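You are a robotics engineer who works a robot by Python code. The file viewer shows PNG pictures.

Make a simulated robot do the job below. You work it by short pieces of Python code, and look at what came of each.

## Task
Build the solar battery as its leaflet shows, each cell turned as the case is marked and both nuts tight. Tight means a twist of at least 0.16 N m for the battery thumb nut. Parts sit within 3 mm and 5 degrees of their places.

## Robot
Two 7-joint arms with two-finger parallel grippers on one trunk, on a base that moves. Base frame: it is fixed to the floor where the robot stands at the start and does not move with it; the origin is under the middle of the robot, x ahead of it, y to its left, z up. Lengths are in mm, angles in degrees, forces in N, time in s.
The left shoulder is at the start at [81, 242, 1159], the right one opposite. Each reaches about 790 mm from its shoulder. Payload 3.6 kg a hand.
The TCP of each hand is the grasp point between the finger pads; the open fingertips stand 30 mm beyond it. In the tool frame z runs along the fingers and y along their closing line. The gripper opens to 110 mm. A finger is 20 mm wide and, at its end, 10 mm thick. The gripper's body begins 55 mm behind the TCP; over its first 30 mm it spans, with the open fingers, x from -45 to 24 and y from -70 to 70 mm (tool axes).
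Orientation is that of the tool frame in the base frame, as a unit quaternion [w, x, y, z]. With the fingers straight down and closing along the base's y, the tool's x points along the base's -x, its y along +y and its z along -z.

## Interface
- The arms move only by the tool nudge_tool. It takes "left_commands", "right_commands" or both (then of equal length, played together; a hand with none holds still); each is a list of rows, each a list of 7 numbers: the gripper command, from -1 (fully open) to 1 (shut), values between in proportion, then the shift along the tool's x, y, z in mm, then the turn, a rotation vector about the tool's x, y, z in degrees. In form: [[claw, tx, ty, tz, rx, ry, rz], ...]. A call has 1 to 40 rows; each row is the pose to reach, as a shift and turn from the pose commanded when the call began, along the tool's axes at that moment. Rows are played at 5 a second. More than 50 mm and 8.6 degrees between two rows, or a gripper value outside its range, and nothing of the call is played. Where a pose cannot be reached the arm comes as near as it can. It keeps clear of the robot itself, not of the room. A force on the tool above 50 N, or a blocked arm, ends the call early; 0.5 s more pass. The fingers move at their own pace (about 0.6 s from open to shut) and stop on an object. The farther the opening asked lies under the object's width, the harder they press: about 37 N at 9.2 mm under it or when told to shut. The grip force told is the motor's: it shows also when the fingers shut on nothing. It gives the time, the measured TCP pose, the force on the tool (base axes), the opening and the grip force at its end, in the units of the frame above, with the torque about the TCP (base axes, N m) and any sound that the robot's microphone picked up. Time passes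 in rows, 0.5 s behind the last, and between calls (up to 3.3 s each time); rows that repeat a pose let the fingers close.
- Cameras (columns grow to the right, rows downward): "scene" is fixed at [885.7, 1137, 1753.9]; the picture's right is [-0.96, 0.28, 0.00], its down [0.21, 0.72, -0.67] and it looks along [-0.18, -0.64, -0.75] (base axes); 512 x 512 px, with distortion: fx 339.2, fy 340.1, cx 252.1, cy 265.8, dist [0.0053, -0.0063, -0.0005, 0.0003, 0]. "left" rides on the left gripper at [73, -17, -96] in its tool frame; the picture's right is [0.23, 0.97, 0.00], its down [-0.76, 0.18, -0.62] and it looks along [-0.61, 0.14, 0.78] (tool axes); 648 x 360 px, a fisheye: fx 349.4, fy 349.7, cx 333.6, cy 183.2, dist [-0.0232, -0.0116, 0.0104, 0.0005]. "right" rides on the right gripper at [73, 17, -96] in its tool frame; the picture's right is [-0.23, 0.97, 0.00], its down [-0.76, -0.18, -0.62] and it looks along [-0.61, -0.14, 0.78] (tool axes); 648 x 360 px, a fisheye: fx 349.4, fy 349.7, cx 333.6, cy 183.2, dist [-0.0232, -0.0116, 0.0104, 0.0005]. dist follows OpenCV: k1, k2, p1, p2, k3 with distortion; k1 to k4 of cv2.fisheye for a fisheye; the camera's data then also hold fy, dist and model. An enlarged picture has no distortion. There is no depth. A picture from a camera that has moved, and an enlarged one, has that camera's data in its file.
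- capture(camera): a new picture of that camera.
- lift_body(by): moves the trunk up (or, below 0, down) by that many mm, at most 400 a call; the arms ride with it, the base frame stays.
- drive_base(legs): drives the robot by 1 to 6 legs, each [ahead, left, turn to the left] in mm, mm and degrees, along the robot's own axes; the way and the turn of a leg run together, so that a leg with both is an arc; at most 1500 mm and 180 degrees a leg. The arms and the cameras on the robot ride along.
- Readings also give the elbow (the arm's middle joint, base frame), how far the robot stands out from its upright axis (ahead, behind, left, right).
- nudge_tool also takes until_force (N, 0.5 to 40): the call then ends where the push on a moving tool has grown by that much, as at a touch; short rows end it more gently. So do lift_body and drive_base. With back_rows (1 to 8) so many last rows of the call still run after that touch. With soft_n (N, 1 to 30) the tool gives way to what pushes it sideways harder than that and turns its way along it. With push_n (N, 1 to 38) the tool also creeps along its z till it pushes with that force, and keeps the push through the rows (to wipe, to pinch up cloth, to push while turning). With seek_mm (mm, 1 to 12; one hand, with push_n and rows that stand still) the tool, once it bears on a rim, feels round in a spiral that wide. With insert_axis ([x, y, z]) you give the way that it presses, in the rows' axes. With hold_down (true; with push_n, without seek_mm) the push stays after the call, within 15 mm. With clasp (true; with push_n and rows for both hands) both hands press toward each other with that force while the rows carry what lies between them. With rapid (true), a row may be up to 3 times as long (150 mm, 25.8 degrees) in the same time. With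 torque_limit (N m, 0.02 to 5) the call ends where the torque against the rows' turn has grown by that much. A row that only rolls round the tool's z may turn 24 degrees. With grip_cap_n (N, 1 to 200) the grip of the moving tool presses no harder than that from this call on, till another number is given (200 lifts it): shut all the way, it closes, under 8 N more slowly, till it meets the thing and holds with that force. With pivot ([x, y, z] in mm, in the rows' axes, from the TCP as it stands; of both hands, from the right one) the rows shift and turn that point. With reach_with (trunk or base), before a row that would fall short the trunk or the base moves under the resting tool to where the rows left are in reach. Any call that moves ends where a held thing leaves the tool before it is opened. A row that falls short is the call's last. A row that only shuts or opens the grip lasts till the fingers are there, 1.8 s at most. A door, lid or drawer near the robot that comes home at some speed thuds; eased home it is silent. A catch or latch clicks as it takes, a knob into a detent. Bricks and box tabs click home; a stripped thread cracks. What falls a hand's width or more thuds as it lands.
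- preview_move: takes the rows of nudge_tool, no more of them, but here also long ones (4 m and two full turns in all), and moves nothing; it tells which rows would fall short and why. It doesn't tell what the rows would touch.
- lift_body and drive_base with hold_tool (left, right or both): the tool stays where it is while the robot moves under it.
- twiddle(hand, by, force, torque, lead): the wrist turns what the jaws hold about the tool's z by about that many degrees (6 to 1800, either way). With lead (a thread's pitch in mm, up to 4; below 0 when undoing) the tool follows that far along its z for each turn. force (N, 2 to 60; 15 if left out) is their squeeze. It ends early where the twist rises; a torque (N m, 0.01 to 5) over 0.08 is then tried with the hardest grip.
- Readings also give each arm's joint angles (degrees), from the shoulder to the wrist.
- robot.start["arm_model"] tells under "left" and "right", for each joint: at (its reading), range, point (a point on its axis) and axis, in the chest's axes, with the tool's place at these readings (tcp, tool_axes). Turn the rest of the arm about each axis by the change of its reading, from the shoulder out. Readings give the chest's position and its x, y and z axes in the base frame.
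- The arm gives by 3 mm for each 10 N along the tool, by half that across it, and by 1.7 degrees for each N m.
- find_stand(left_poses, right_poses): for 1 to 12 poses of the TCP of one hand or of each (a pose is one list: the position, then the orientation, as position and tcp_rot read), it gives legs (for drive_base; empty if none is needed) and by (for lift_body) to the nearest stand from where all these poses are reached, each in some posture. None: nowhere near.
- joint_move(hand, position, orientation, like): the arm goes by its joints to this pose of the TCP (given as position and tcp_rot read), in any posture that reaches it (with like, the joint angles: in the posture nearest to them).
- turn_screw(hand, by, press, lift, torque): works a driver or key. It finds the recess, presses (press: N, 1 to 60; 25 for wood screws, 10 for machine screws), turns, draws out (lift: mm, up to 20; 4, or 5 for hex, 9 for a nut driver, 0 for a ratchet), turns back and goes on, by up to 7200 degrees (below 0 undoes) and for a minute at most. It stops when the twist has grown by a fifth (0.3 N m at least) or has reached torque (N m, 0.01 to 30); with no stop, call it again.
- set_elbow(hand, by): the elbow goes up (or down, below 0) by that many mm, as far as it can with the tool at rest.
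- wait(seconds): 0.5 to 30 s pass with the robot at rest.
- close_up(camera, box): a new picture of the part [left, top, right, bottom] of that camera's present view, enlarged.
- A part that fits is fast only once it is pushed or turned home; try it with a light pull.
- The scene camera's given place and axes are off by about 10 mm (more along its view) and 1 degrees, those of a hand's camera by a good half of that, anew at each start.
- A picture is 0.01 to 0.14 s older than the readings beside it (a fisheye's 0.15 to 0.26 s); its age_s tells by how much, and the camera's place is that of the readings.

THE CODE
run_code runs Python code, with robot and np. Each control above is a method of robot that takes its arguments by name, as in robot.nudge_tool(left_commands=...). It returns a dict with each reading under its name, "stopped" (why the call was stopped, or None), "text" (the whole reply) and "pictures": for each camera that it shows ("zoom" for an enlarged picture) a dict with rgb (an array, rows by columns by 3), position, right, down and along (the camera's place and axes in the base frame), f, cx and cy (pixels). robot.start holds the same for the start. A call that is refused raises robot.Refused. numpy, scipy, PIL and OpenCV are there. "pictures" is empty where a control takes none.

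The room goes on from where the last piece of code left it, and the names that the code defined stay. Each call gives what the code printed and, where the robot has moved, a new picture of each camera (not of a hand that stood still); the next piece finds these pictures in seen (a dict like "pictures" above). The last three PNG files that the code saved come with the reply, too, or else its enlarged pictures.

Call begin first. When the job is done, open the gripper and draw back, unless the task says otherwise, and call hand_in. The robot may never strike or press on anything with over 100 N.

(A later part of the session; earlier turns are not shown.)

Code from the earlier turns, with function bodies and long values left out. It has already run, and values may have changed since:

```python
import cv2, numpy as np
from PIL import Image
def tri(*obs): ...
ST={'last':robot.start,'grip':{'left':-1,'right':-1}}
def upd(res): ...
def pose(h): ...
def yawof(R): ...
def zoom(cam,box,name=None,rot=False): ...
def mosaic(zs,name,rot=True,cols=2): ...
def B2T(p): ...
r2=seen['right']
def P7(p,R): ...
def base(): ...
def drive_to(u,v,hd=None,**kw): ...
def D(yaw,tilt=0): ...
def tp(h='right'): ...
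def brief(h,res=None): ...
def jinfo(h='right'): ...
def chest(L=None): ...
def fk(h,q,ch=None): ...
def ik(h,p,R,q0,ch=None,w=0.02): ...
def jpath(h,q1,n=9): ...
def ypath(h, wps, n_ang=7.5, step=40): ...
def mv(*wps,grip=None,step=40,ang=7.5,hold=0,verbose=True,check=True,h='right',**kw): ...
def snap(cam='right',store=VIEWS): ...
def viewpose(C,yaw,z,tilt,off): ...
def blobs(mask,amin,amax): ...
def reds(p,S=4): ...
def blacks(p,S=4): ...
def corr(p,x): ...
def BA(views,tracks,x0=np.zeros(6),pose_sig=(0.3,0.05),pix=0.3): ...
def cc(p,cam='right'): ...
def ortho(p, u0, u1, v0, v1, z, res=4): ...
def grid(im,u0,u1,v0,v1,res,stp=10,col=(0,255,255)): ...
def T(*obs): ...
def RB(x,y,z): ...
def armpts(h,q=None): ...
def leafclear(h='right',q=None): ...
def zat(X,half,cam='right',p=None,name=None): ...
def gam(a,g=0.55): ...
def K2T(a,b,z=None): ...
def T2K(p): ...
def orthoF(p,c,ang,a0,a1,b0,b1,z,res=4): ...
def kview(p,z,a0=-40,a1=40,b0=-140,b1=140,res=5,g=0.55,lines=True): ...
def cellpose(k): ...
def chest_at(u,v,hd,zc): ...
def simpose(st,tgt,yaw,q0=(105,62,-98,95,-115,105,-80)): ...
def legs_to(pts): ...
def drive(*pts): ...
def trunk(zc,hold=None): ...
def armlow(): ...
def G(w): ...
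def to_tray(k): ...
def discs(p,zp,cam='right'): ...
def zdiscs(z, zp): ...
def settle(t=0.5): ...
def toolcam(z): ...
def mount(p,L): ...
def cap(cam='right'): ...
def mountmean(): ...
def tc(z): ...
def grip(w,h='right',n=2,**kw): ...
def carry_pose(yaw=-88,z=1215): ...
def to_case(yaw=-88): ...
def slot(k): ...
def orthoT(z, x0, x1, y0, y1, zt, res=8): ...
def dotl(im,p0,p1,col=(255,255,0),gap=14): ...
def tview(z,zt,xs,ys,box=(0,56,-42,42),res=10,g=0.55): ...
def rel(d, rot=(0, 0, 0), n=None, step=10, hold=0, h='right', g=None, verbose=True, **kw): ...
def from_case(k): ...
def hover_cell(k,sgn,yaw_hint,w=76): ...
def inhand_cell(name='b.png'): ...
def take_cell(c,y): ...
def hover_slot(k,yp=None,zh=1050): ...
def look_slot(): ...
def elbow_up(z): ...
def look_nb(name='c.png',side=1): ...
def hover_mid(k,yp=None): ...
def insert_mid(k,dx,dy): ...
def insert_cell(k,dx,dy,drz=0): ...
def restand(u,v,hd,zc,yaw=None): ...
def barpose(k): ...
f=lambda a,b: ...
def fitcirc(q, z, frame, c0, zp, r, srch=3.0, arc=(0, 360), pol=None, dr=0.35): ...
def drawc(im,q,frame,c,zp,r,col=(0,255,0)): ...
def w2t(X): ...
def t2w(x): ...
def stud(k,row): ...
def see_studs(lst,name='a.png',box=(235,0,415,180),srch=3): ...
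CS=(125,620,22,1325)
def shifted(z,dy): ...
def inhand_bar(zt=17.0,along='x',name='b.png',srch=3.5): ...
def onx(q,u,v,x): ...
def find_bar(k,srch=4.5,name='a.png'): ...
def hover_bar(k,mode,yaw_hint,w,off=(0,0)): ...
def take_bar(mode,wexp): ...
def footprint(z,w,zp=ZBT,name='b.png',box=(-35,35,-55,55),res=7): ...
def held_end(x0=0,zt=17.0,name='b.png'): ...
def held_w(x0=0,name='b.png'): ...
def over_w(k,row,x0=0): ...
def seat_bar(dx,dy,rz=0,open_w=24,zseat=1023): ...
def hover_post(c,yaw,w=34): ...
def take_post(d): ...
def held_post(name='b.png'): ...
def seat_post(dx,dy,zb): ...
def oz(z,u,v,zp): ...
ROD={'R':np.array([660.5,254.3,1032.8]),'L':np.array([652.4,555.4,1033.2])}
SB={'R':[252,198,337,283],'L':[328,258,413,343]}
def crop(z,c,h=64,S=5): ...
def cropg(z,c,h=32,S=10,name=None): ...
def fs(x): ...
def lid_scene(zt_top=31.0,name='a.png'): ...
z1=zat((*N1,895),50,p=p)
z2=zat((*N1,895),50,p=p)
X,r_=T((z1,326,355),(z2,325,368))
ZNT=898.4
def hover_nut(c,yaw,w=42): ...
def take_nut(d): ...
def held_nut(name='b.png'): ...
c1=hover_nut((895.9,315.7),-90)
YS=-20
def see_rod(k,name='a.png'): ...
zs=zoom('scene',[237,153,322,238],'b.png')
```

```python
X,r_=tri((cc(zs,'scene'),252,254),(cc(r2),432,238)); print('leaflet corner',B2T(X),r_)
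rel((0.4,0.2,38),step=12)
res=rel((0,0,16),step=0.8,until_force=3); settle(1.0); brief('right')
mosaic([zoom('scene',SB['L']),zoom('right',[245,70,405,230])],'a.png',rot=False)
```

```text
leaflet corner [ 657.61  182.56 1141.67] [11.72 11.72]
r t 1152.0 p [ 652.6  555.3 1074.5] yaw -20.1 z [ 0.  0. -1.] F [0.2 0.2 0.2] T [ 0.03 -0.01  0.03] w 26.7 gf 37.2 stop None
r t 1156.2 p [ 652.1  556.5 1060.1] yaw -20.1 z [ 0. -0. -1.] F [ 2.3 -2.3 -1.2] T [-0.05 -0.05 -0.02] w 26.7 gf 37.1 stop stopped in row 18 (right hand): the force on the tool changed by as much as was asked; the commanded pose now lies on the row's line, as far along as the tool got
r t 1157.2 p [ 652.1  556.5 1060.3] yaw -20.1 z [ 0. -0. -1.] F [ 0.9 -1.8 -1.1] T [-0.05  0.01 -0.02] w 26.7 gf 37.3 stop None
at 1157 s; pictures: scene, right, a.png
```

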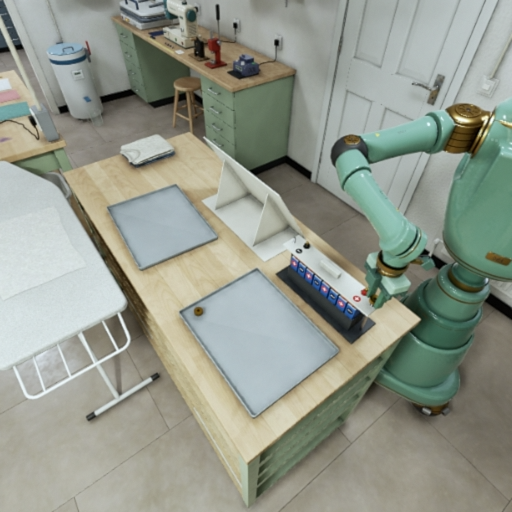

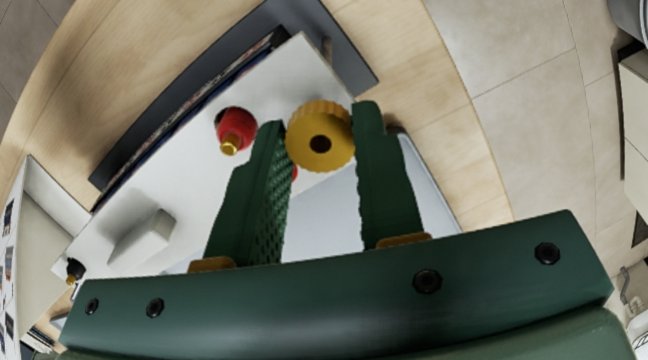

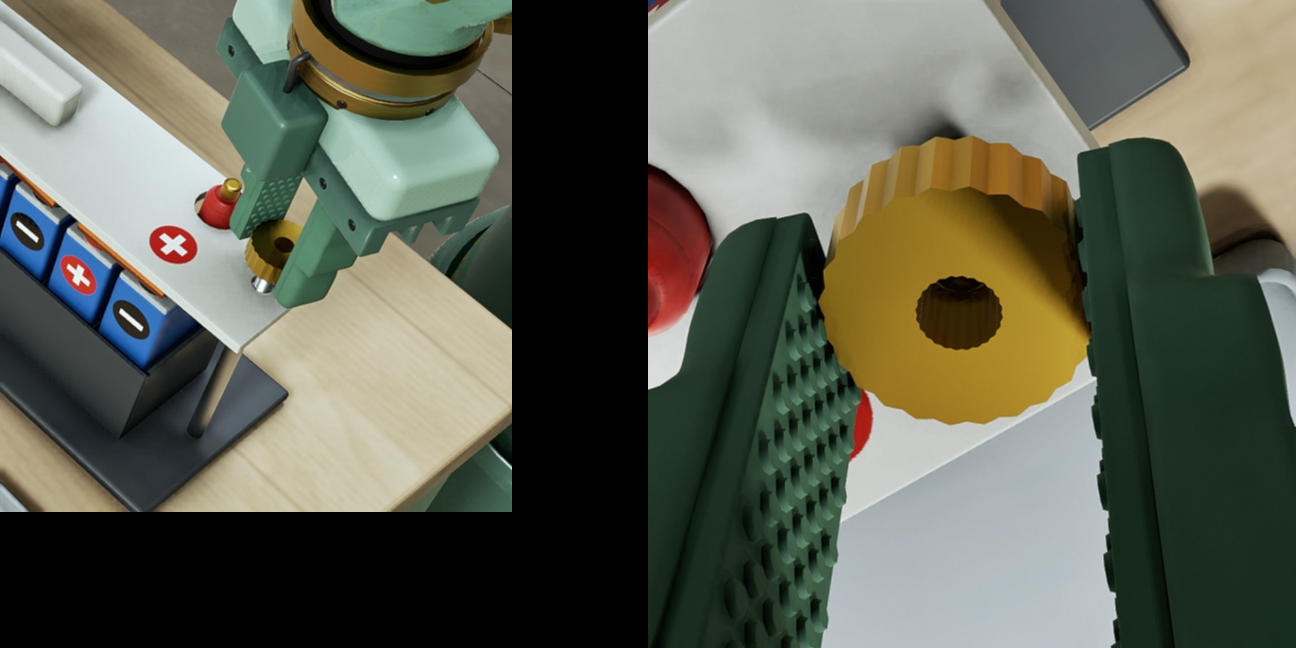

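```python
import inspect
print(ST.keys())
print(tp())
```

```text
dict_keys(['last', 'grip', 'yaw', 'zg'])
(array([ 652.07,  556.54, 1060.3 ]), array([[-0.94,  0.34,  0.  ],
       [ 0.34,  0.94, -0.  ],
       [-0.  ,  0.  , -1.  ]]))
at 1157 s; pictures: none, as the robot has not moved
```

```python
p=cap(); brief('right'); jinfo()
Image.fromarray(p['rgb']).save('a.png')
z=zoom('right',[245,50,425,230],'b.png')
z=zoom('scene',SB['L'],'c.png')
print(SB, ST['grip'])
```

```text
r t 1157.7 p [ 652.1  556.5 1060.3] yaw -20.1 z [ 0. -0. -1.] F [ 2.  -2.2 -1.1] T [-0.08 -0.01 -0.05] w 26.7 gf 37.3 stop None
  joints [85.5, 49.4, -91.8, 100.1, -127.4, 100.3, -117.8] elbow [ 540.  293. 1289.] chest [ 143.  626. 1319.] None
{'R': [252, 198, 337, 283], 'L': [328, 258, 413, 343]} {'left': -1, 'right': 0.7272727272727273}
at 1158 s; pictures: scene, a.png, b.png, c.png
```

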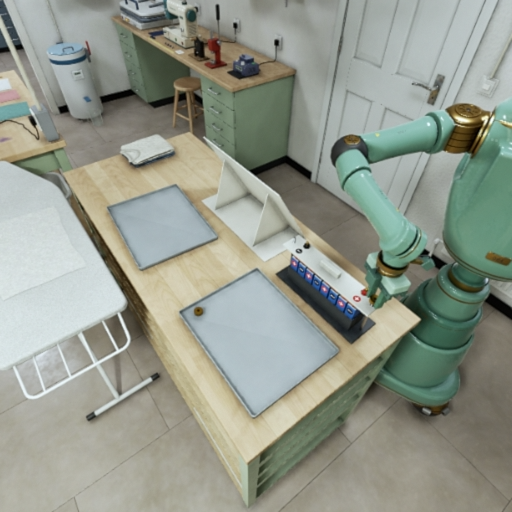

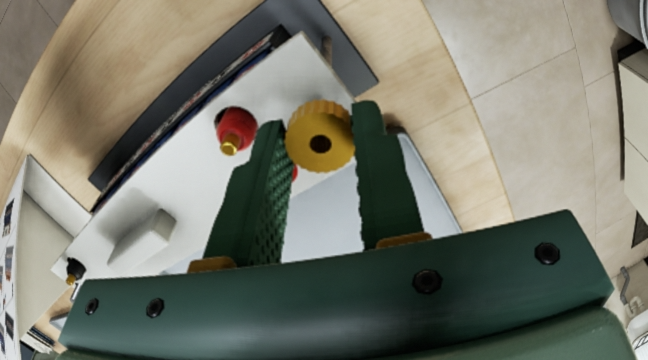

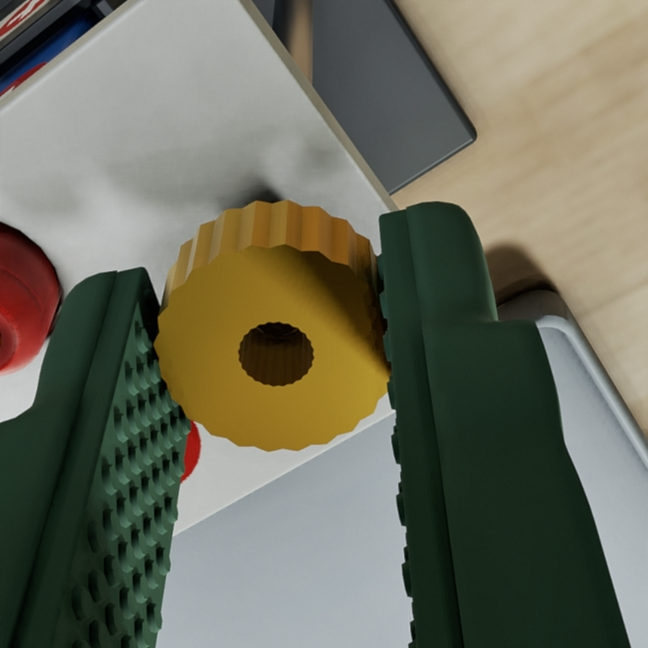

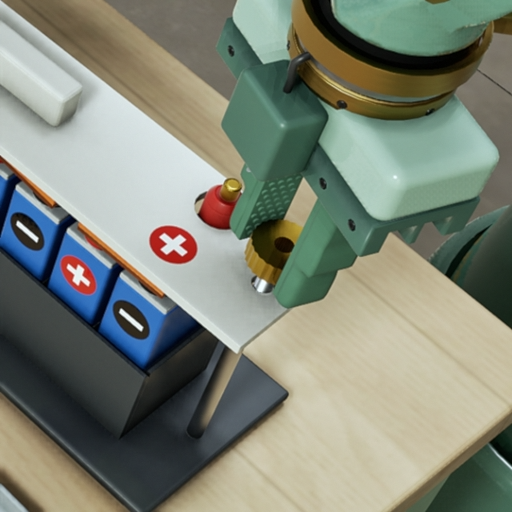

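```python
def Ft():
    L=ST['last']; p,R=pose('right'); return R.T@np.array(L['right_wrist_force']), R.T@np.array(L['right_ft_torque'])
settle(1.0); print(Ft())
f=Ft()[0]
rel((0.13*f[0],0.13*f[1],0),hold=3); print(Ft())
r=rel((0,0,4),step=0.5,until_force=4); settle(1.0); brief('right'); print(Ft()); print(r['text'])
```

```text
(array([-0.9, -2.4,  1.2]), array([ 0.07, -0.03,  0.02]))
r t 1159.5 p [ 652.5  556.5 1060.6] yaw -20.1 z [ 0.  0. -1.] F [-0.4 -0.5 -0.2] T [-0.   -0.01 -0.02] w 26.7 gf 36.5 stop None
(array([ 0.2, -0.6,  0.2]), array([ 0.  , -0.01,  0.02]))
r t 1161.4 p [ 652.3  555.1 1057.1] yaw -20.1 z [ 0.  0. -1.] F [ 0.2 -0.5  0.3] T [-0.03 -0.02  0.  ] w 26.7 gf 36.9 stop None
r t 1162.4 p [ 652.3  555.1 1057. ] yaw -20.1 z [ 0.  0. -1.] F [0.1 0.9 0.2] T [-0.03 -0.01 -0.01] w 26.7 gf 36.3 stop None
(array([ 0.2,  0.9, -0.2]), array([ 0.02, -0.02,  0.01]))
time_s: 1161.4
left_position: [-103.9, 1129.4, 1217.2]
left_tcp_rot: [-0.001, -0.357, 0.934, -0.001]
left_wrist_force: [0.1, -0.4, -0.5]
left_ft_torque: [0.02, -0.04, 0.0]
left_gripper_width: 109.9
left_finger_force: 0.1
left_joint angles: [143.8, -23.7, 126.4, 123.7, 33.7, 70.7, 85.8]
left_elbow: [-7.8, 886.6, 1533.1]
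right_position: [423.1, 744.7, 1057.1]
right_tcp_rot: [0.001, 0.001, 1.0, 0.001]
right_wrist_force: [0.4, -0.4, 0.3]
right_ft_torque: [-0.02, -0.03, 0.0]
right_gripper_width: 26.7
right_finger_force: 36.9
right_joint angles: [85.1, 49.4, -91.8, 99.9, -127.4, 99.9, -117.7]
right_elbow: [407.3, 456.9, 1284.2]
right joints allow a turn about the tool's z of: [310.0, -60.0]
trunk travel left (down, up): [-433.0, 330.0]
robot x, y, heading: [-95.4, 626.6, 41.8]
stands out: [521.0, 303.0, 451.0, 526.0]
chest position: [-79.8, 637.9, 1318.8]
chest axes: [[0.7426, 0.6674, -0.0555], [-0.6684, 0.7438, 0.0001], [0.0414, 0.037, 0.9985]]
at 1162 s; pictures: scene, right
```

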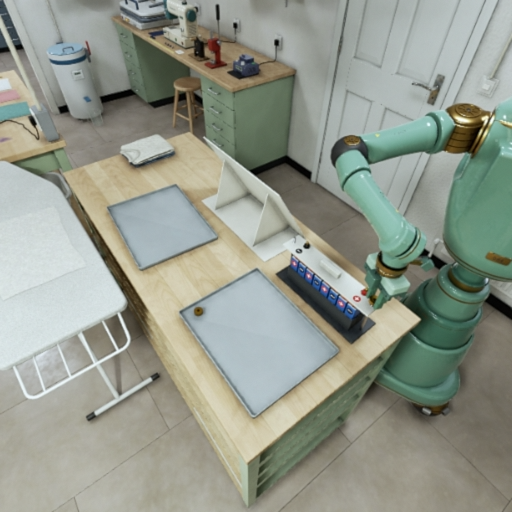

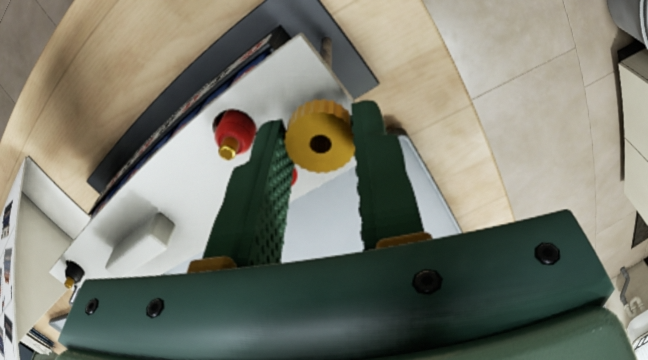

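```python
r=rel((0,0,8),step=0.5,until_force=4); settle(1.0); brief('right'); print(Ft()); print(r['stopped'])
z=zoom('right',[245,50,425,230],'b.png')
z=zoom('scene',SB['L'],'c.png')
```

```text
r t 1165.9 p [ 651.7  554.9 1051.1] yaw -20.1 z [ 0. -0. -1.] F [ 1.7 -1.4 -1. ] T [-0.06 -0.04  0.03] w 26.7 gf 37.0 stop stopped in row 15 (right hand): the force on the tool changed by as much as was asked; the commanded pose now lies on the row's line, as far along as the tool got
r t 1166.9 p [ 651.7  554.9 1051.1] yaw -20.1 z [ 0.01 -0.   -1.  ] F [ 2.6 -0.3 -1.5] T [-0.1  -0.04 -0.03] w 26.7 gf 36.6 stop None
(array([-2.49,  0.6 ,  1.51]), array([ 0.08, -0.07,  0.03]))
stopped in row 15 (right hand): the force on the tool changed by as much as was asked; the commanded pose now lies on the row's line, as far along as the tool got
at 1167 s; pictures: scene, right, b.png, c.png
```

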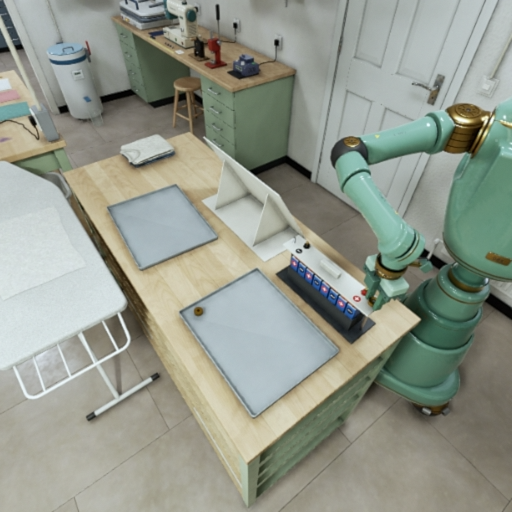

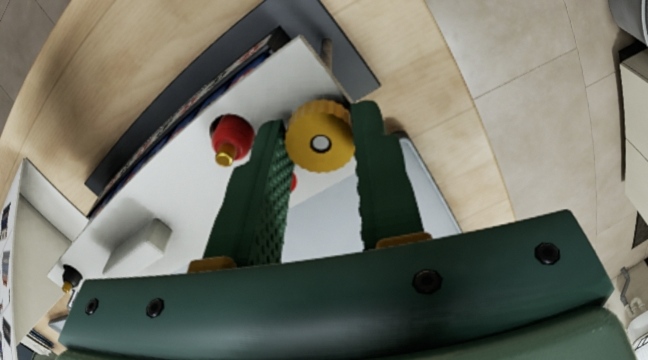

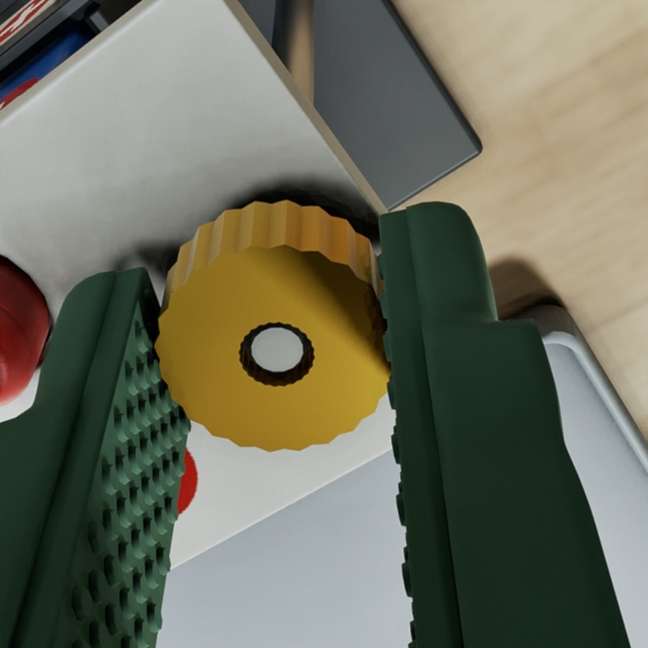

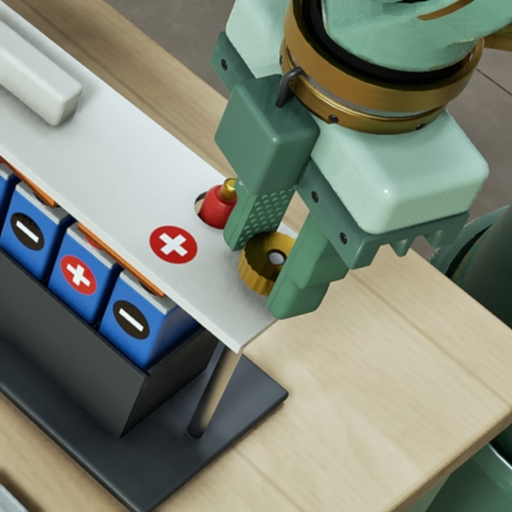

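```python
f=Ft()[0]
rel((0.13*f[0],0.13*f[1],0),hold=3); print(Ft())
r=rel((0,0,4),step=0.3,until_force=4); settle(1.0); brief('right'); print(Ft()); print(r['stopped'])
z=zoom('right',[245,50,425,230],'b.png')
z=zoom('scene',SB['L'],'c.png')
```

```text
r t 1167.7 p [ 651.7  554.9 1051.1] yaw -20.1 z [ 0. -0. -1.] F [-0.2 -1.8 -1.6] T [-0.06 -0.06 -0.01] w 26.7 gf 36.0 stop None
(array([-0.4, -1.8,  1.6]), array([ 0.04, -0.08,  0.01]))
r t 1169.6 p [ 651.7  554.9 1051.1] yaw -20.1 z [ 0. -0. -1.] F [ 0.9 -2.5 -1. ] T [-0.11 -0.03  0.02] w 26.7 gf 37.2 stop stopped in row 7 (right hand): the force on the tool changed by as much as was asked; the commanded pose now lies on the row's line, as far along as the tool got
r t 1170.6 p [ 651.7  554.9 1051.1] yaw -20.1 z [ 0. -0. -1.] F [ 0.8 -1.7 -2.1] T [-0.07 -0.06 -0.02] w 26.7 gf 36.9 stop None
(array([-1.29, -1.3 ,  2.11]), array([ 0.05, -0.08,  0.02]))
stopped in row 7 (right hand): the force on the tool changed by as much as was asked; the commanded pose now lies on the row's line, as far along as the tool got
at 1171 s; pictures: scene, b.png, c.png
```

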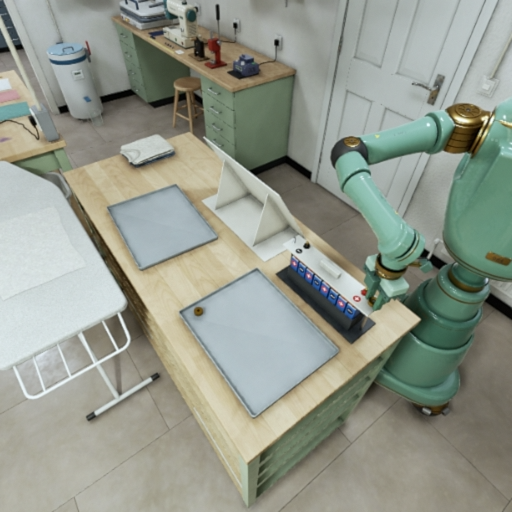

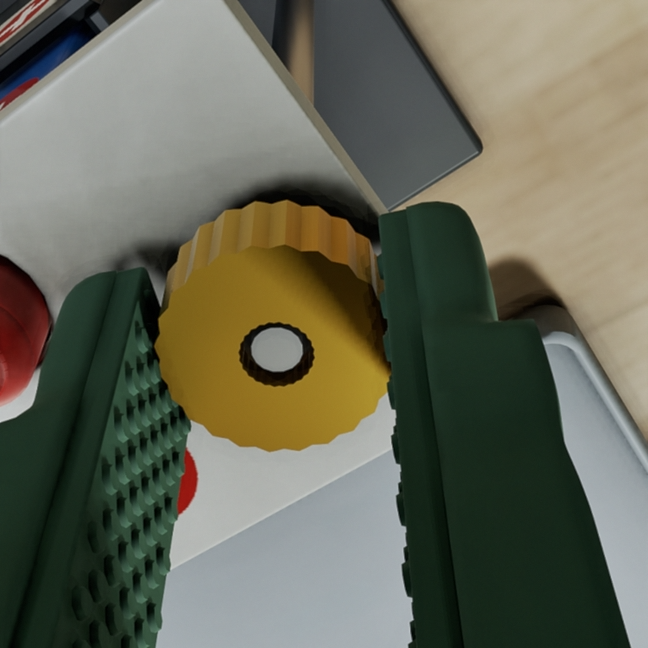

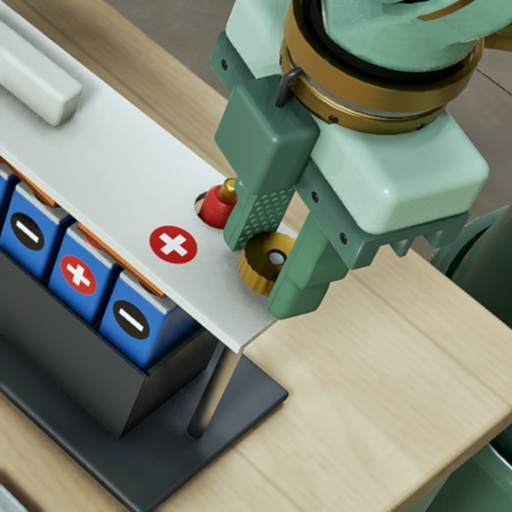

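```python
r=rel((0,0,1.2),step=0.4,hold=4); print(Ft())
def roll(deg,dz=0,per=15,hold=2,g=None,**kw):
    n=int(np.ceil(abs(deg)/per)); 
    if g is not None: ST['grip']['right']=g
    g=ST['grip']['right']
    rows=[[g,0,0,dz*i/n,0,0,deg*i/n] for i in range(1,n+1)]; rows+=[rows[-1]]*hold
    y0=ST['yaw']; j0=ST['last']['right_joint angles'][6]
    res=upd(robot.nudge_tool(right_commands=rows,**kw))
    y=yawof(tp()[1]); est=y0-(res['right_joint angles'][6]-j0)
    ST['yaw']=y+360*round((est-y)/360)
    brief('right'); print('   yaw',round(ST['yaw'],1),'Ftool',*[a.round(2) for a in Ft()], [l for l in res['text'].split('\n') if 'sound' in l or 'heard' in l])
    return res
r=roll(90,dz=0.3,per=10,torque_limit=0.25)
```

```text
r t 1172.0 p [ 651.7  554.9 1051.1] yaw -20.1 z [ 0.01 -0.   -1.  ] F [ 0.7 -2.6  3.5] T [-0.11 -0.01  0.  ] w 26.7 gf 36.8 stop None
(array([-1.53, -2.2 , -3.49]), array([ 0.1 , -0.05, -0.  ]))
r t 1174.3 p [ 650.9  554.2 1052.1] yaw -110.0 z [-0. -0. -1.] F [-2.5 -4.3  3.9] T [-0.03  0.04  0.04] w 26.7 gf 37.4 stop None
   yaw -110.0 Ftool [-4.91 -0.91 -3.89] [ 0.03 -0.04 -0.04] []
at 1174 s; pictures: scene, right
```

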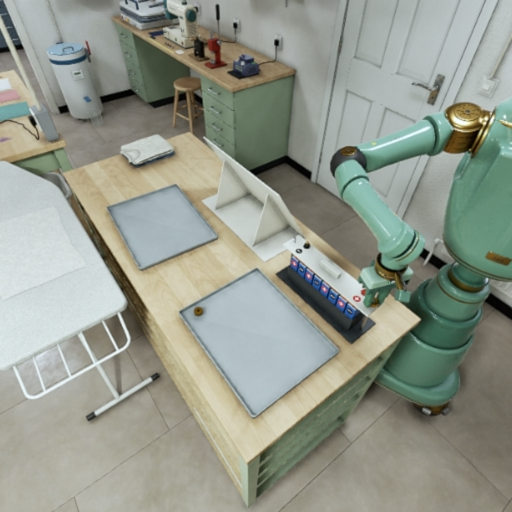

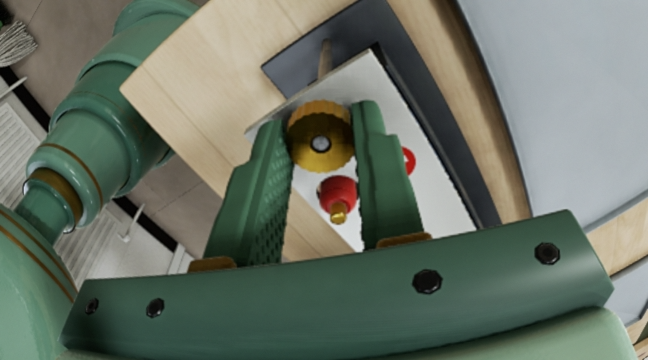

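```python
def ease(k=0.13):
    f=Ft()[0]; rel((k*f[0],k*f[1],0),hold=3,verbose=False); print('  eased',*[a.round(2) for a in Ft()])
ease()
r=roll(100,dz=0.35,per=10,torque_limit=0.25)
ease()
rel((0,0,-2.5),step=0.5,hold=4); print(Ft())
z=zoom('right',[245,50,425,230],'b.png')
z=zoom('scene',SB['L'],'c.png')
```

```text
eased [-1.7 -0.3 -3.8] [ 0.03 -0.04  0.02]
r t 1177.7 p [ 651.1  556.9 1052. ] yaw 149.9 z [ 0.  0. -1.] F [-1.6  2.9  0.5] T [ 0.02 -0.02  0.01] w 26.7 gf 37.1 stop None
   yaw -210.1 Ftool [-2.85 -1.73 -0.5 ] [ 0.03  0.   -0.01] []
  eased [-1.2   0.11 -1.1 ] [ 0.02 -0.01  0.03]
r t 1180.5 p [ 651.1  556.9 1052. ] yaw 150.0 z [-0.  0. -1.] F [-2.7  0.4 -4.6] T [0.01 0.03 0.02] w 26.7 gf 36.8 stop None
(array([-2.55,  1.06,  4.61]), array([-0.01, -0.03, -0.02]))
at 1181 s; pictures: scene, right, b.png, c.png
```

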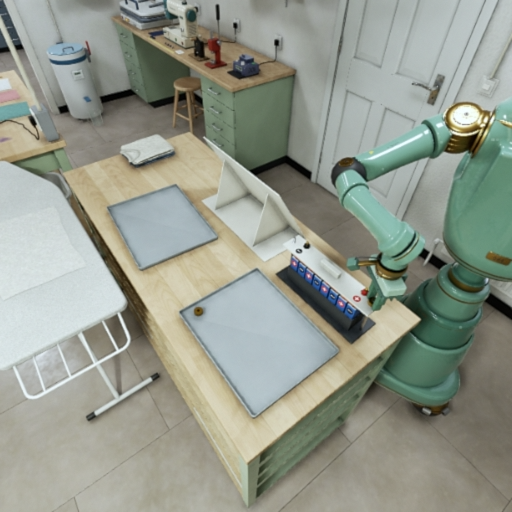

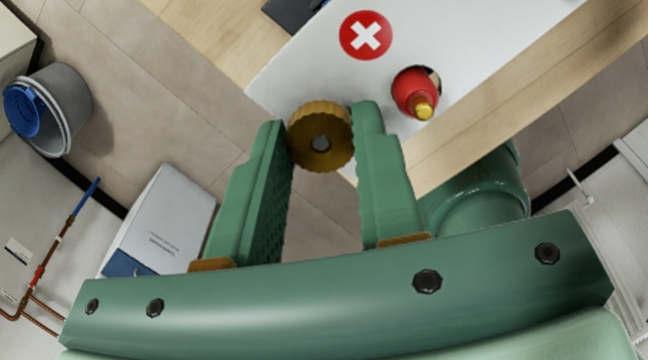

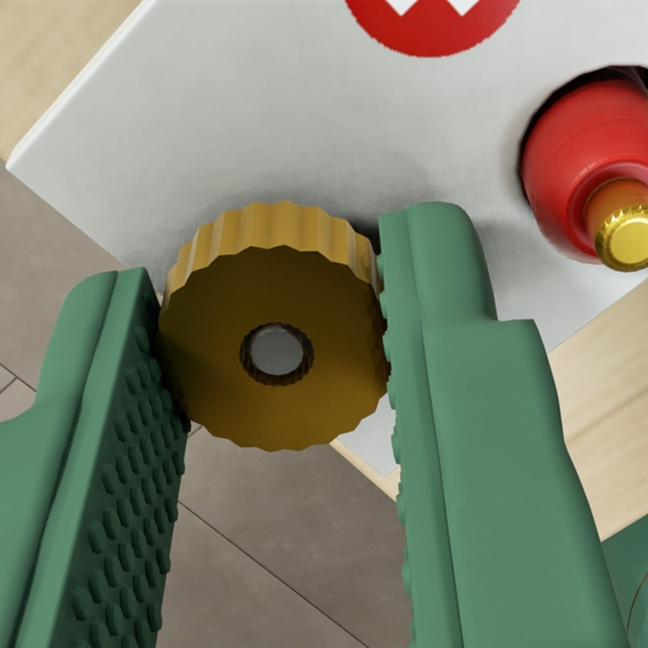

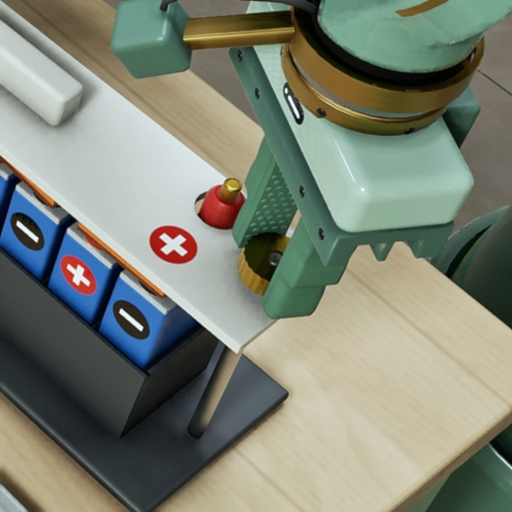

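```python
rel((0,0,1.5),step=0.5,hold=3); print(Ft())
def back(y=-20,w=35):
    g=G(w); ST['grip']['right']=g
    res=upd(robot.nudge_tool(right_commands=[[g,0,0,0,0,0,0]]*2))
    assert res['right_gripper_width']>w-2, res['right_gripper_width']
    return roll(ST['yaw']-y,per=20,hold=1,until_force=6)
r=back(-20)
p=cap(); z=zoom('right',[245,50,425,230],'a.png')
q=tc(z); im=z['rgb'].copy()
c1,r1,sc=fitcirc(q,z,'t',(0,0),20,4.35,3); print(c1,r1,sc)
```

```text
r t 1181.8 p [ 651.1  556.9 1052. ] yaw 150.0 z [-0.  0. -1.] F [-2.1 -0.6 -1.9] T [ 0.03  0.06 -0.02] w 26.7 gf 36.8 stop None
(array([-1.54,  1.59,  1.9 ]), array([-0.  , -0.07,  0.02]))
r t 1185.1 p [ 651.   556.7 1052.1] yaw -19.9 z [ 0.  0. -1.] F [-0.3 -0.2 -1.2] T [0.04 0.01 0.  ] w 34.5 gf 0.1 stop None
   yaw -19.9 Ftool [ 0.2 -0.3  1.2] [-0.03  0.02  0.  ] []
[-2.02 -0.44] 4.35 13.513528290253285
at 1186 s; pictures: scene, right, a.png
```

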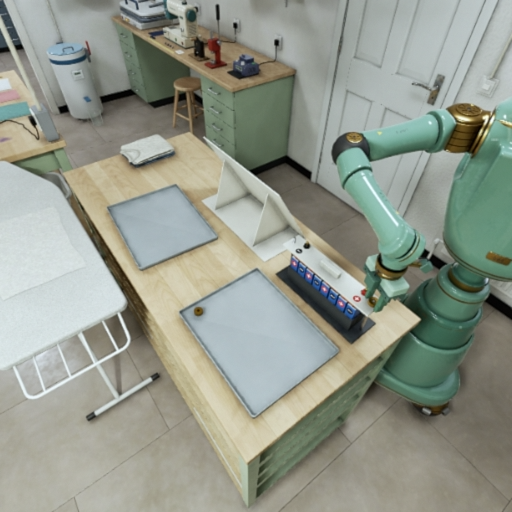

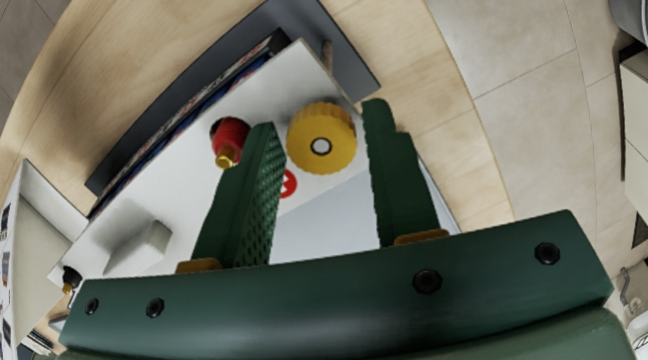

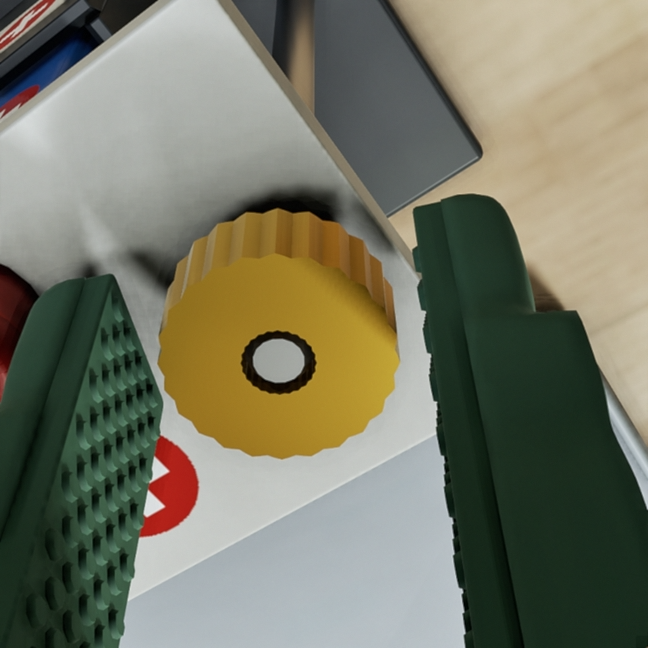

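```python
rel((-1.3,-0.2,0.5),hold=2)
grip(15,n=3); settle(); print(Ft()); ease()
r=roll(95,dz=0.3,per=10,torque_limit=0.22); ease()
if not r['stopped']:
    r=roll(95,dz=0.3,per=10,torque_limit=0.22); ease()
z=zoom('right',[245,50,425,230],'b.png')
```

```text
r t 1186.2 p [ 653.   554.6 1050.5] yaw -20.0 z [ 0. -0. -1.] F [ 0.1 -0.3 -0.3] T [-0.02  0.01 -0.03] w 34.5 gf 0.0 stop None
r t 1187.2 p [ 653.2  554.6 1049.9] yaw -20.0 z [ 0.  0. -1.] F [ 1.4  2.1 -1. ] T [ 0.03 -0.03  0.  ] w 26.5 gf 36.9 stop None
(array([ 0.7,  1.2, -0.6]), array([-0.04, -0.  ,  0.01]))
  eased [ 0.8  1.4 -1. ] [-0.04  0.   -0.02]
r t 1191.1 p [ 651.2  553.  1050.2] yaw -115.4 z [-0. -0. -1.] F [-2.8 -1.1  0.2] T [-0.06  0.02  0.05] w 26.5 gf 37.2 stop None
   yaw -115.4 Ftool [-2.21 -2.1  -0.19] [-0.01 -0.06 -0.05] []
  eased [-2.2  -2.   -0.69] [ 0.01 -0.07 -0.  ]
r t 1194.5 p [ 650.6  555.9 1050. ] yaw 149.8 z [-0.  0. -1.] F [-3.9  3.1  0.3] T [0.15 0.13 0.04] w 26.5 gf 36.9 stop None
   yaw -210.2 Ftool [-4.91 -0.74 -0.28] [ 0.07 -0.19 -0.04] []
  eased [-4.21  1.47  0.22] [ 0.1  -0.15  0.02]
at 1195 s; pictures: scene, right, b.png
```

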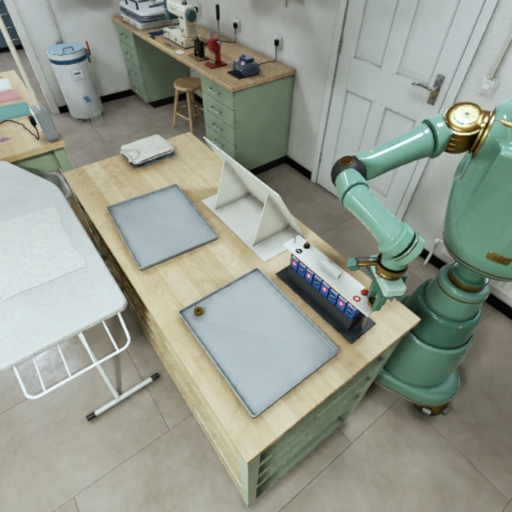

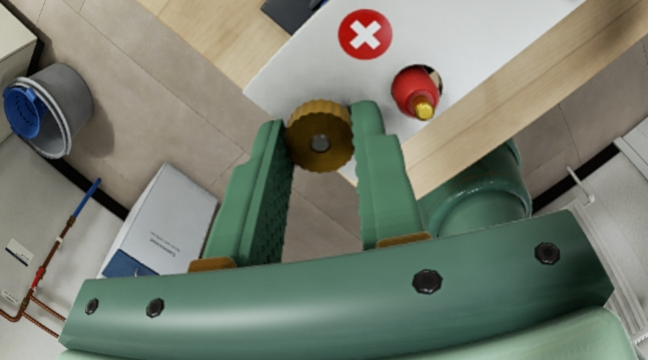

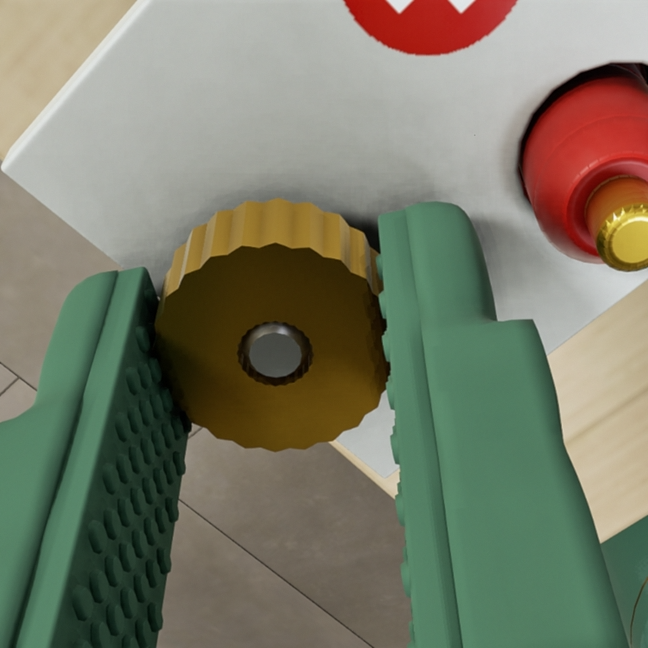

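```python
def nutpos(zt,name=None):
    p=cap(); z=zoom('right',[245,50,425,230]); q=tc(z); im=z['rgb'].copy()
    c1,r1,sc=fitcirc(q,z,'t',(-1,0),zt,14,3); drawc(im,q,'t',c1,zt,14)
    if name: Image.fromarray(im).save(name)
    return c1,sc
def stroke(y0=-20,span=190,shift=(0,0),lim=0.2,per=10):
    r=back(y0); assert not r['stopped']
    if np.any(shift): rel((shift[0],shift[1],0),hold=1,verbose=False)
    g=G(15); ST['grip']['right']=g
    r=upd(robot.nudge_tool(right_commands=[[g,0,0,0,0,0,0]]*4)); print('  grip',r['right_gripper_width'],*[a.round(2) for a in Ft()])
    assert 25<r['right_gripper_width']<28.5
    return roll(span,dz=1.25*span/360,per=per,hold=3,torque_limit=lim)
r=stroke(shift=(-0.6,0))
if not r['stopped']: r=stroke()
z=zoom('right',[245,50,425,230],'b.png')
z=zoom('scene',SB['L'],'c.png')
```

```text
r t 1198.7 p [ 652.5  556.4 1049.6] yaw -19.3 z [-0.  0. -1.] F [ 0.5 -0.8  0. ] T [ 0.    0.   -0.01] w 34.6 gf 0.0 stop None
   yaw -19.3 Ftool [-0.69 -0.61 -0.  ] [-0.   -0.    0.01] []
  grip 25.3 [ 0.  -0.7 -1.2] [ 0.01 -0.01  0.01]
r t 1204.9 p [ 651.5  556.1 1050.1] yaw 150.0 z [ 0.  0. -1.] F [-3.   3.   0.6] T [-0.22  0.1   0.03] w 25.3 gf 37.3 stop None
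   yaw -210.0 Ftool [-4.05 -1.11 -0.6 ] [-0.24  0.02 -0.03] []
r t 1208.2 p [ 653.4  555.4 1048.5] yaw -19.5 z [ 0.  0. -1.] F [-0.8 -0.2  0. ] T [-0.03 -0.02  0.01] w 35.0 gf 0.0 stop None
   yaw -19.5 Ftool [ 0.7  -0.49  0.  ] [ 0.02 -0.03 -0.01] []
  grip 26.4 [ 0.09  1.01 -2.5 ] [-0.02  0.04 -0.01]
r t 1213.9 p [ 651.5  555.6 1049.8] yaw 149.9 z [ 0.  0. -1.] F [-1.9 -0.7  0.8] T [-0.01 -0.03 -0.03] w 25.2 gf 37.4 stop None
   yaw -210.1 Ftool [-1.34  1.56 -0.81] [0.01 0.03 0.03] []
at 1214 s; pictures: scene, b.png, c.png
```

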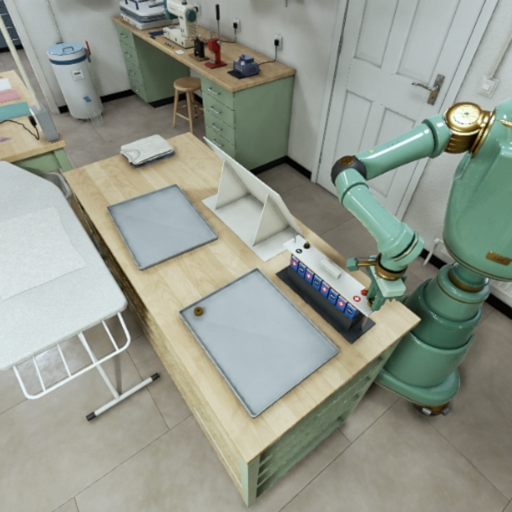

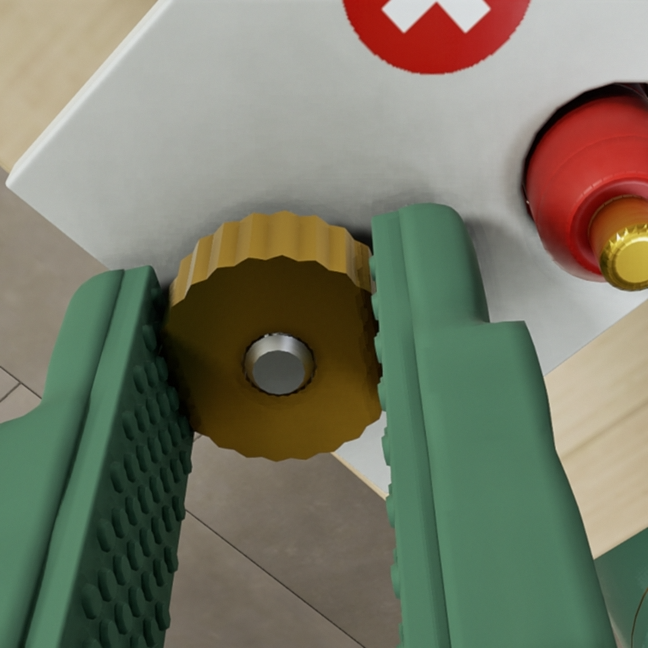

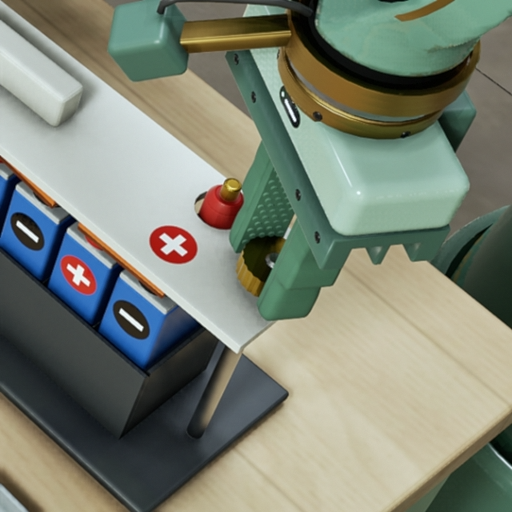

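```python
def stroke(y0=-20,span=190,shift=(0,0),lim=0.2,per=10,lead=1.25):
    r=back(y0); assert not r['stopped']
    if np.any(shift): rel((shift[0],shift[1],0),hold=1,verbose=False)
    g=G(15); ST['grip']['right']=g
    r=upd(robot.nudge_tool(right_commands=[[g,0,0,0,0,0,0]]*4)); print('  grip',r['right_gripper_width'],*[a.round(2) for a in Ft()])
    assert 24<r['right_gripper_width']<28.5
    return roll(span,dz=lead*span/360,per=per,hold=3,torque_limit=lim)
for i in range(3):
    r=stroke()
    if r['stopped']: print(r['text']); break
z=zoom('right',[245,50,425,230],'b.png')
z=zoom('scene',SB['L'],'c.png')
```

```text
r t 1217.4 p [ 653.9  555.1 1048.9] yaw -19.5 z [-0. -0. -1.] F [-0.5 -0.5 -0.6] T [-0.05  0.01  0.02] w 35.0 gf 0.1 stop None
   yaw -19.5 Ftool [ 0.3 -0.6  0.6] [ 0.05 -0.01 -0.02] []
  grip 26.4 [-1.   -0.41  0.6 ] [-0.01  0.02 -0.01]
r t 1223.1 p [ 652.7  557.2 1048.5] yaw 150.4 z [ 0.  0. -1.] F [-1.6 -0.8  0.5] T [-0.02 -0.02 -0.05] w 25.2 gf 37.3 stop None
   yaw -209.6 Ftool [-0.97  1.48 -0.51] [-0.01  0.02  0.05] []
r t 1226.5 p [ 652.3  556.8 1048. ] yaw -19.8 z [ 0.  0. -1.] F [-0.7 -0.4 -0.7] T [-0.01  0.    0.  ] w 35.1 gf 0.1 stop None
   yaw -19.8 Ftool [ 0.5 -0.6  0.7] [0.01 0.   0.  ] []
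  grip 26.2 [ 1.1 -0.6 -0.6] [-0.14 -0.01  0.01]
r t 1232.2 p [ 652.1  555.1 1047.9] yaw 150.1 z [-0. -0. -1.] F [-1.   0.2 -0.1] T [-0.02  0.02 -0.02] w 25.1 gf 37.0 stop None
   yaw -209.9 Ftool [-0.97  0.27  0.1 ] [-0.03 -0.    0.02] []
r t 1235.7 p [ 651.7  555.4 1047.5] yaw -20.0 z [ 0. -0. -1.] F [-0.1 -0.4  0.4] T [ 0.03  0.01 -0.02] w 35.2 gf 0.1 stop None
   yaw -20.0 Ftool [-0.  -0.4 -0.4] [-0.02  0.02  0.02] []
  grip 26.4 [-0.7 -1.4  0.3] [-0.01  0.01 -0.02]
r t 1241.4 p [ 651.7  555.3 1047.6] yaw 149.8 z [-0.  0. -1.] F [1.4 1.4 1.6] T [0.04 0.02 0.  ] w 24.9 gf 37.1 stop None
   yaw -210.2 Ftool [ 0.46 -1.91 -1.6 ] [ 0.02 -0.03 -0.  ] []
at 1241 s; pictures: scene, b.png, c.png
```

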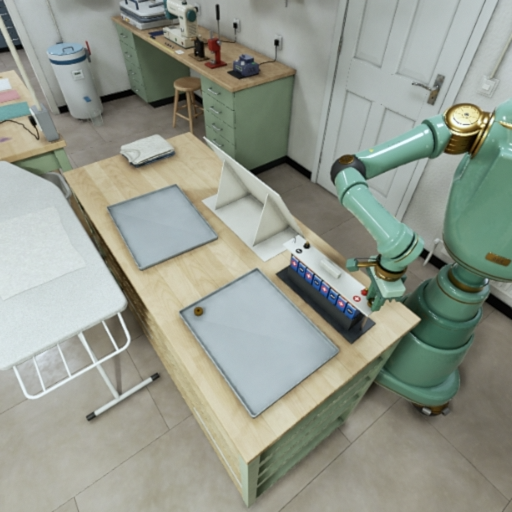

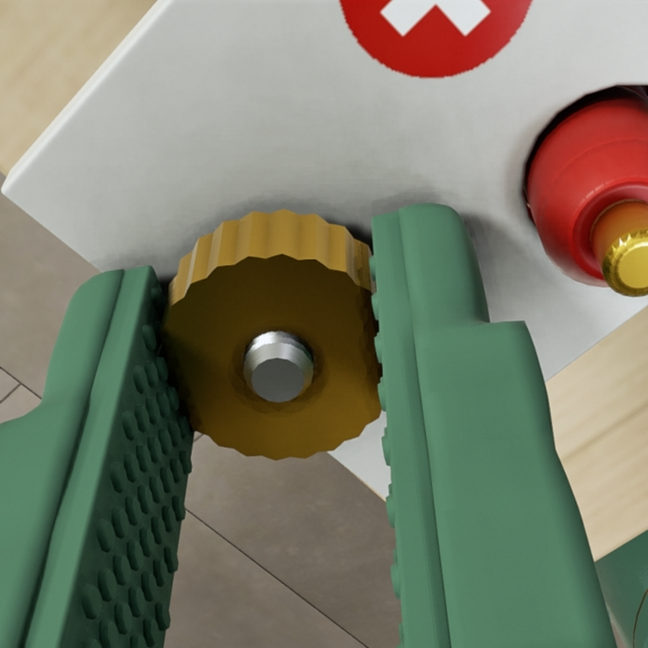

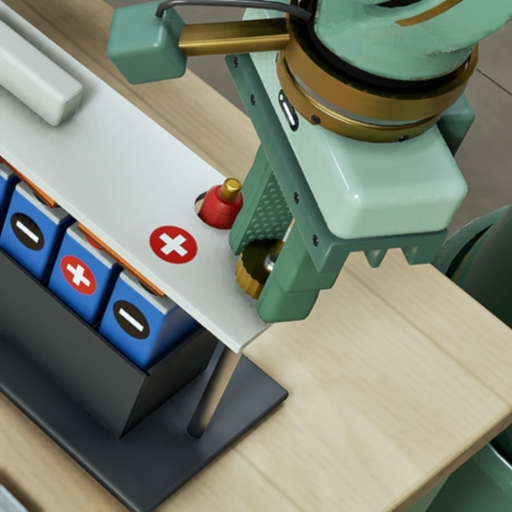

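```python
for i in range(3):
    r=stroke(per=6)
    if r['stopped']: print(r['text']); break
z=zoom('right',[245,50,425,230],'b.png')
z=zoom('scene',SB['L'],'c.png')
```

```text
r t 1244.9 p [ 652.8  556.  1045.7] yaw -20.0 z [ 0.  0. -1.] F [ 0.5 -0.2 -0.1] T [-0.    0.05  0.02] w 35.0 gf 0.1 stop None
   yaw -20.0 Ftool [-0.5 -0.   0.1] [ 0.02  0.05 -0.02] []
  grip 26.5 [-0.8   1.5  -0.69] [-0.03 -0.01 -0.02]
r t 1251.5 p [ 652.4  556.3 1045.6] yaw -162.3 z [ 0.  0. -1.] F [-2.3 -0.3  1.5] T [ 0.04  0.01 -0.21] w 24.9 gf 37.2 stop stopped in row 25 (right hand): the torque grew by the amount asked; the commanded pose is now the measured one
   yaw -162.3 Ftool [-2.33 -0.42 -1.51] [0.04 0.   0.21] []
time_s: 1251.5
left_position: [-102.5, 1128.7, 1216.6]
left_tcp_rot: [-0.001, -0.357, 0.934, 0.0]
left_wrist_force: [0.1, -0.5, 0.5]
left_ft_torque: [0.0, -0.02, -0.03]
left_gripper_width: 109.9
left_finger_force: 0.0
left_joint angles: [143.7, -23.7, 126.4, 123.7, 33.7, 70.7, 85.8]
left_elbow: [-8.0, 887.7, 1535.8]
right_position: [422.8, 745.9, 1045.6]
right_tcp_rot: [-0.002, 0.947, 0.323, 0.001]
right_wrist_force: [-2.1, -1.1, 1.5]
right_ft_torque: [0.03, 0.02, -0.21]
right_gripper_width: 24.9
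right_finger_force: 37.2
right_joint angles: [74.0, 48.6, -78.8, 99.1, -137.0, 107.3, 19.4]
right_elbow: [401.5, 453.9, 1248.8]
right joints allow a turn about the tool's z of: [170.0, -200.0]
trunk travel left (down, up): [-433.0, 330.0]
robot x, y, heading: [-95.4, 626.6, 41.8]
stands out: [565.0, 303.0, 451.0, 528.0]
chest position: [-80.2, 637.4, 1318.2]
chest axes: [[0.7428, 0.6673, -0.055], [-0.6683, 0.7439, 0.0], [0.0409, 0.0368, 0.9985]]
stopped in row 25 (right hand): the torque grew by the amount asked; the commanded pose is now the measured one
at 1252 s; pictures: scene, right, b.png, c.png
```

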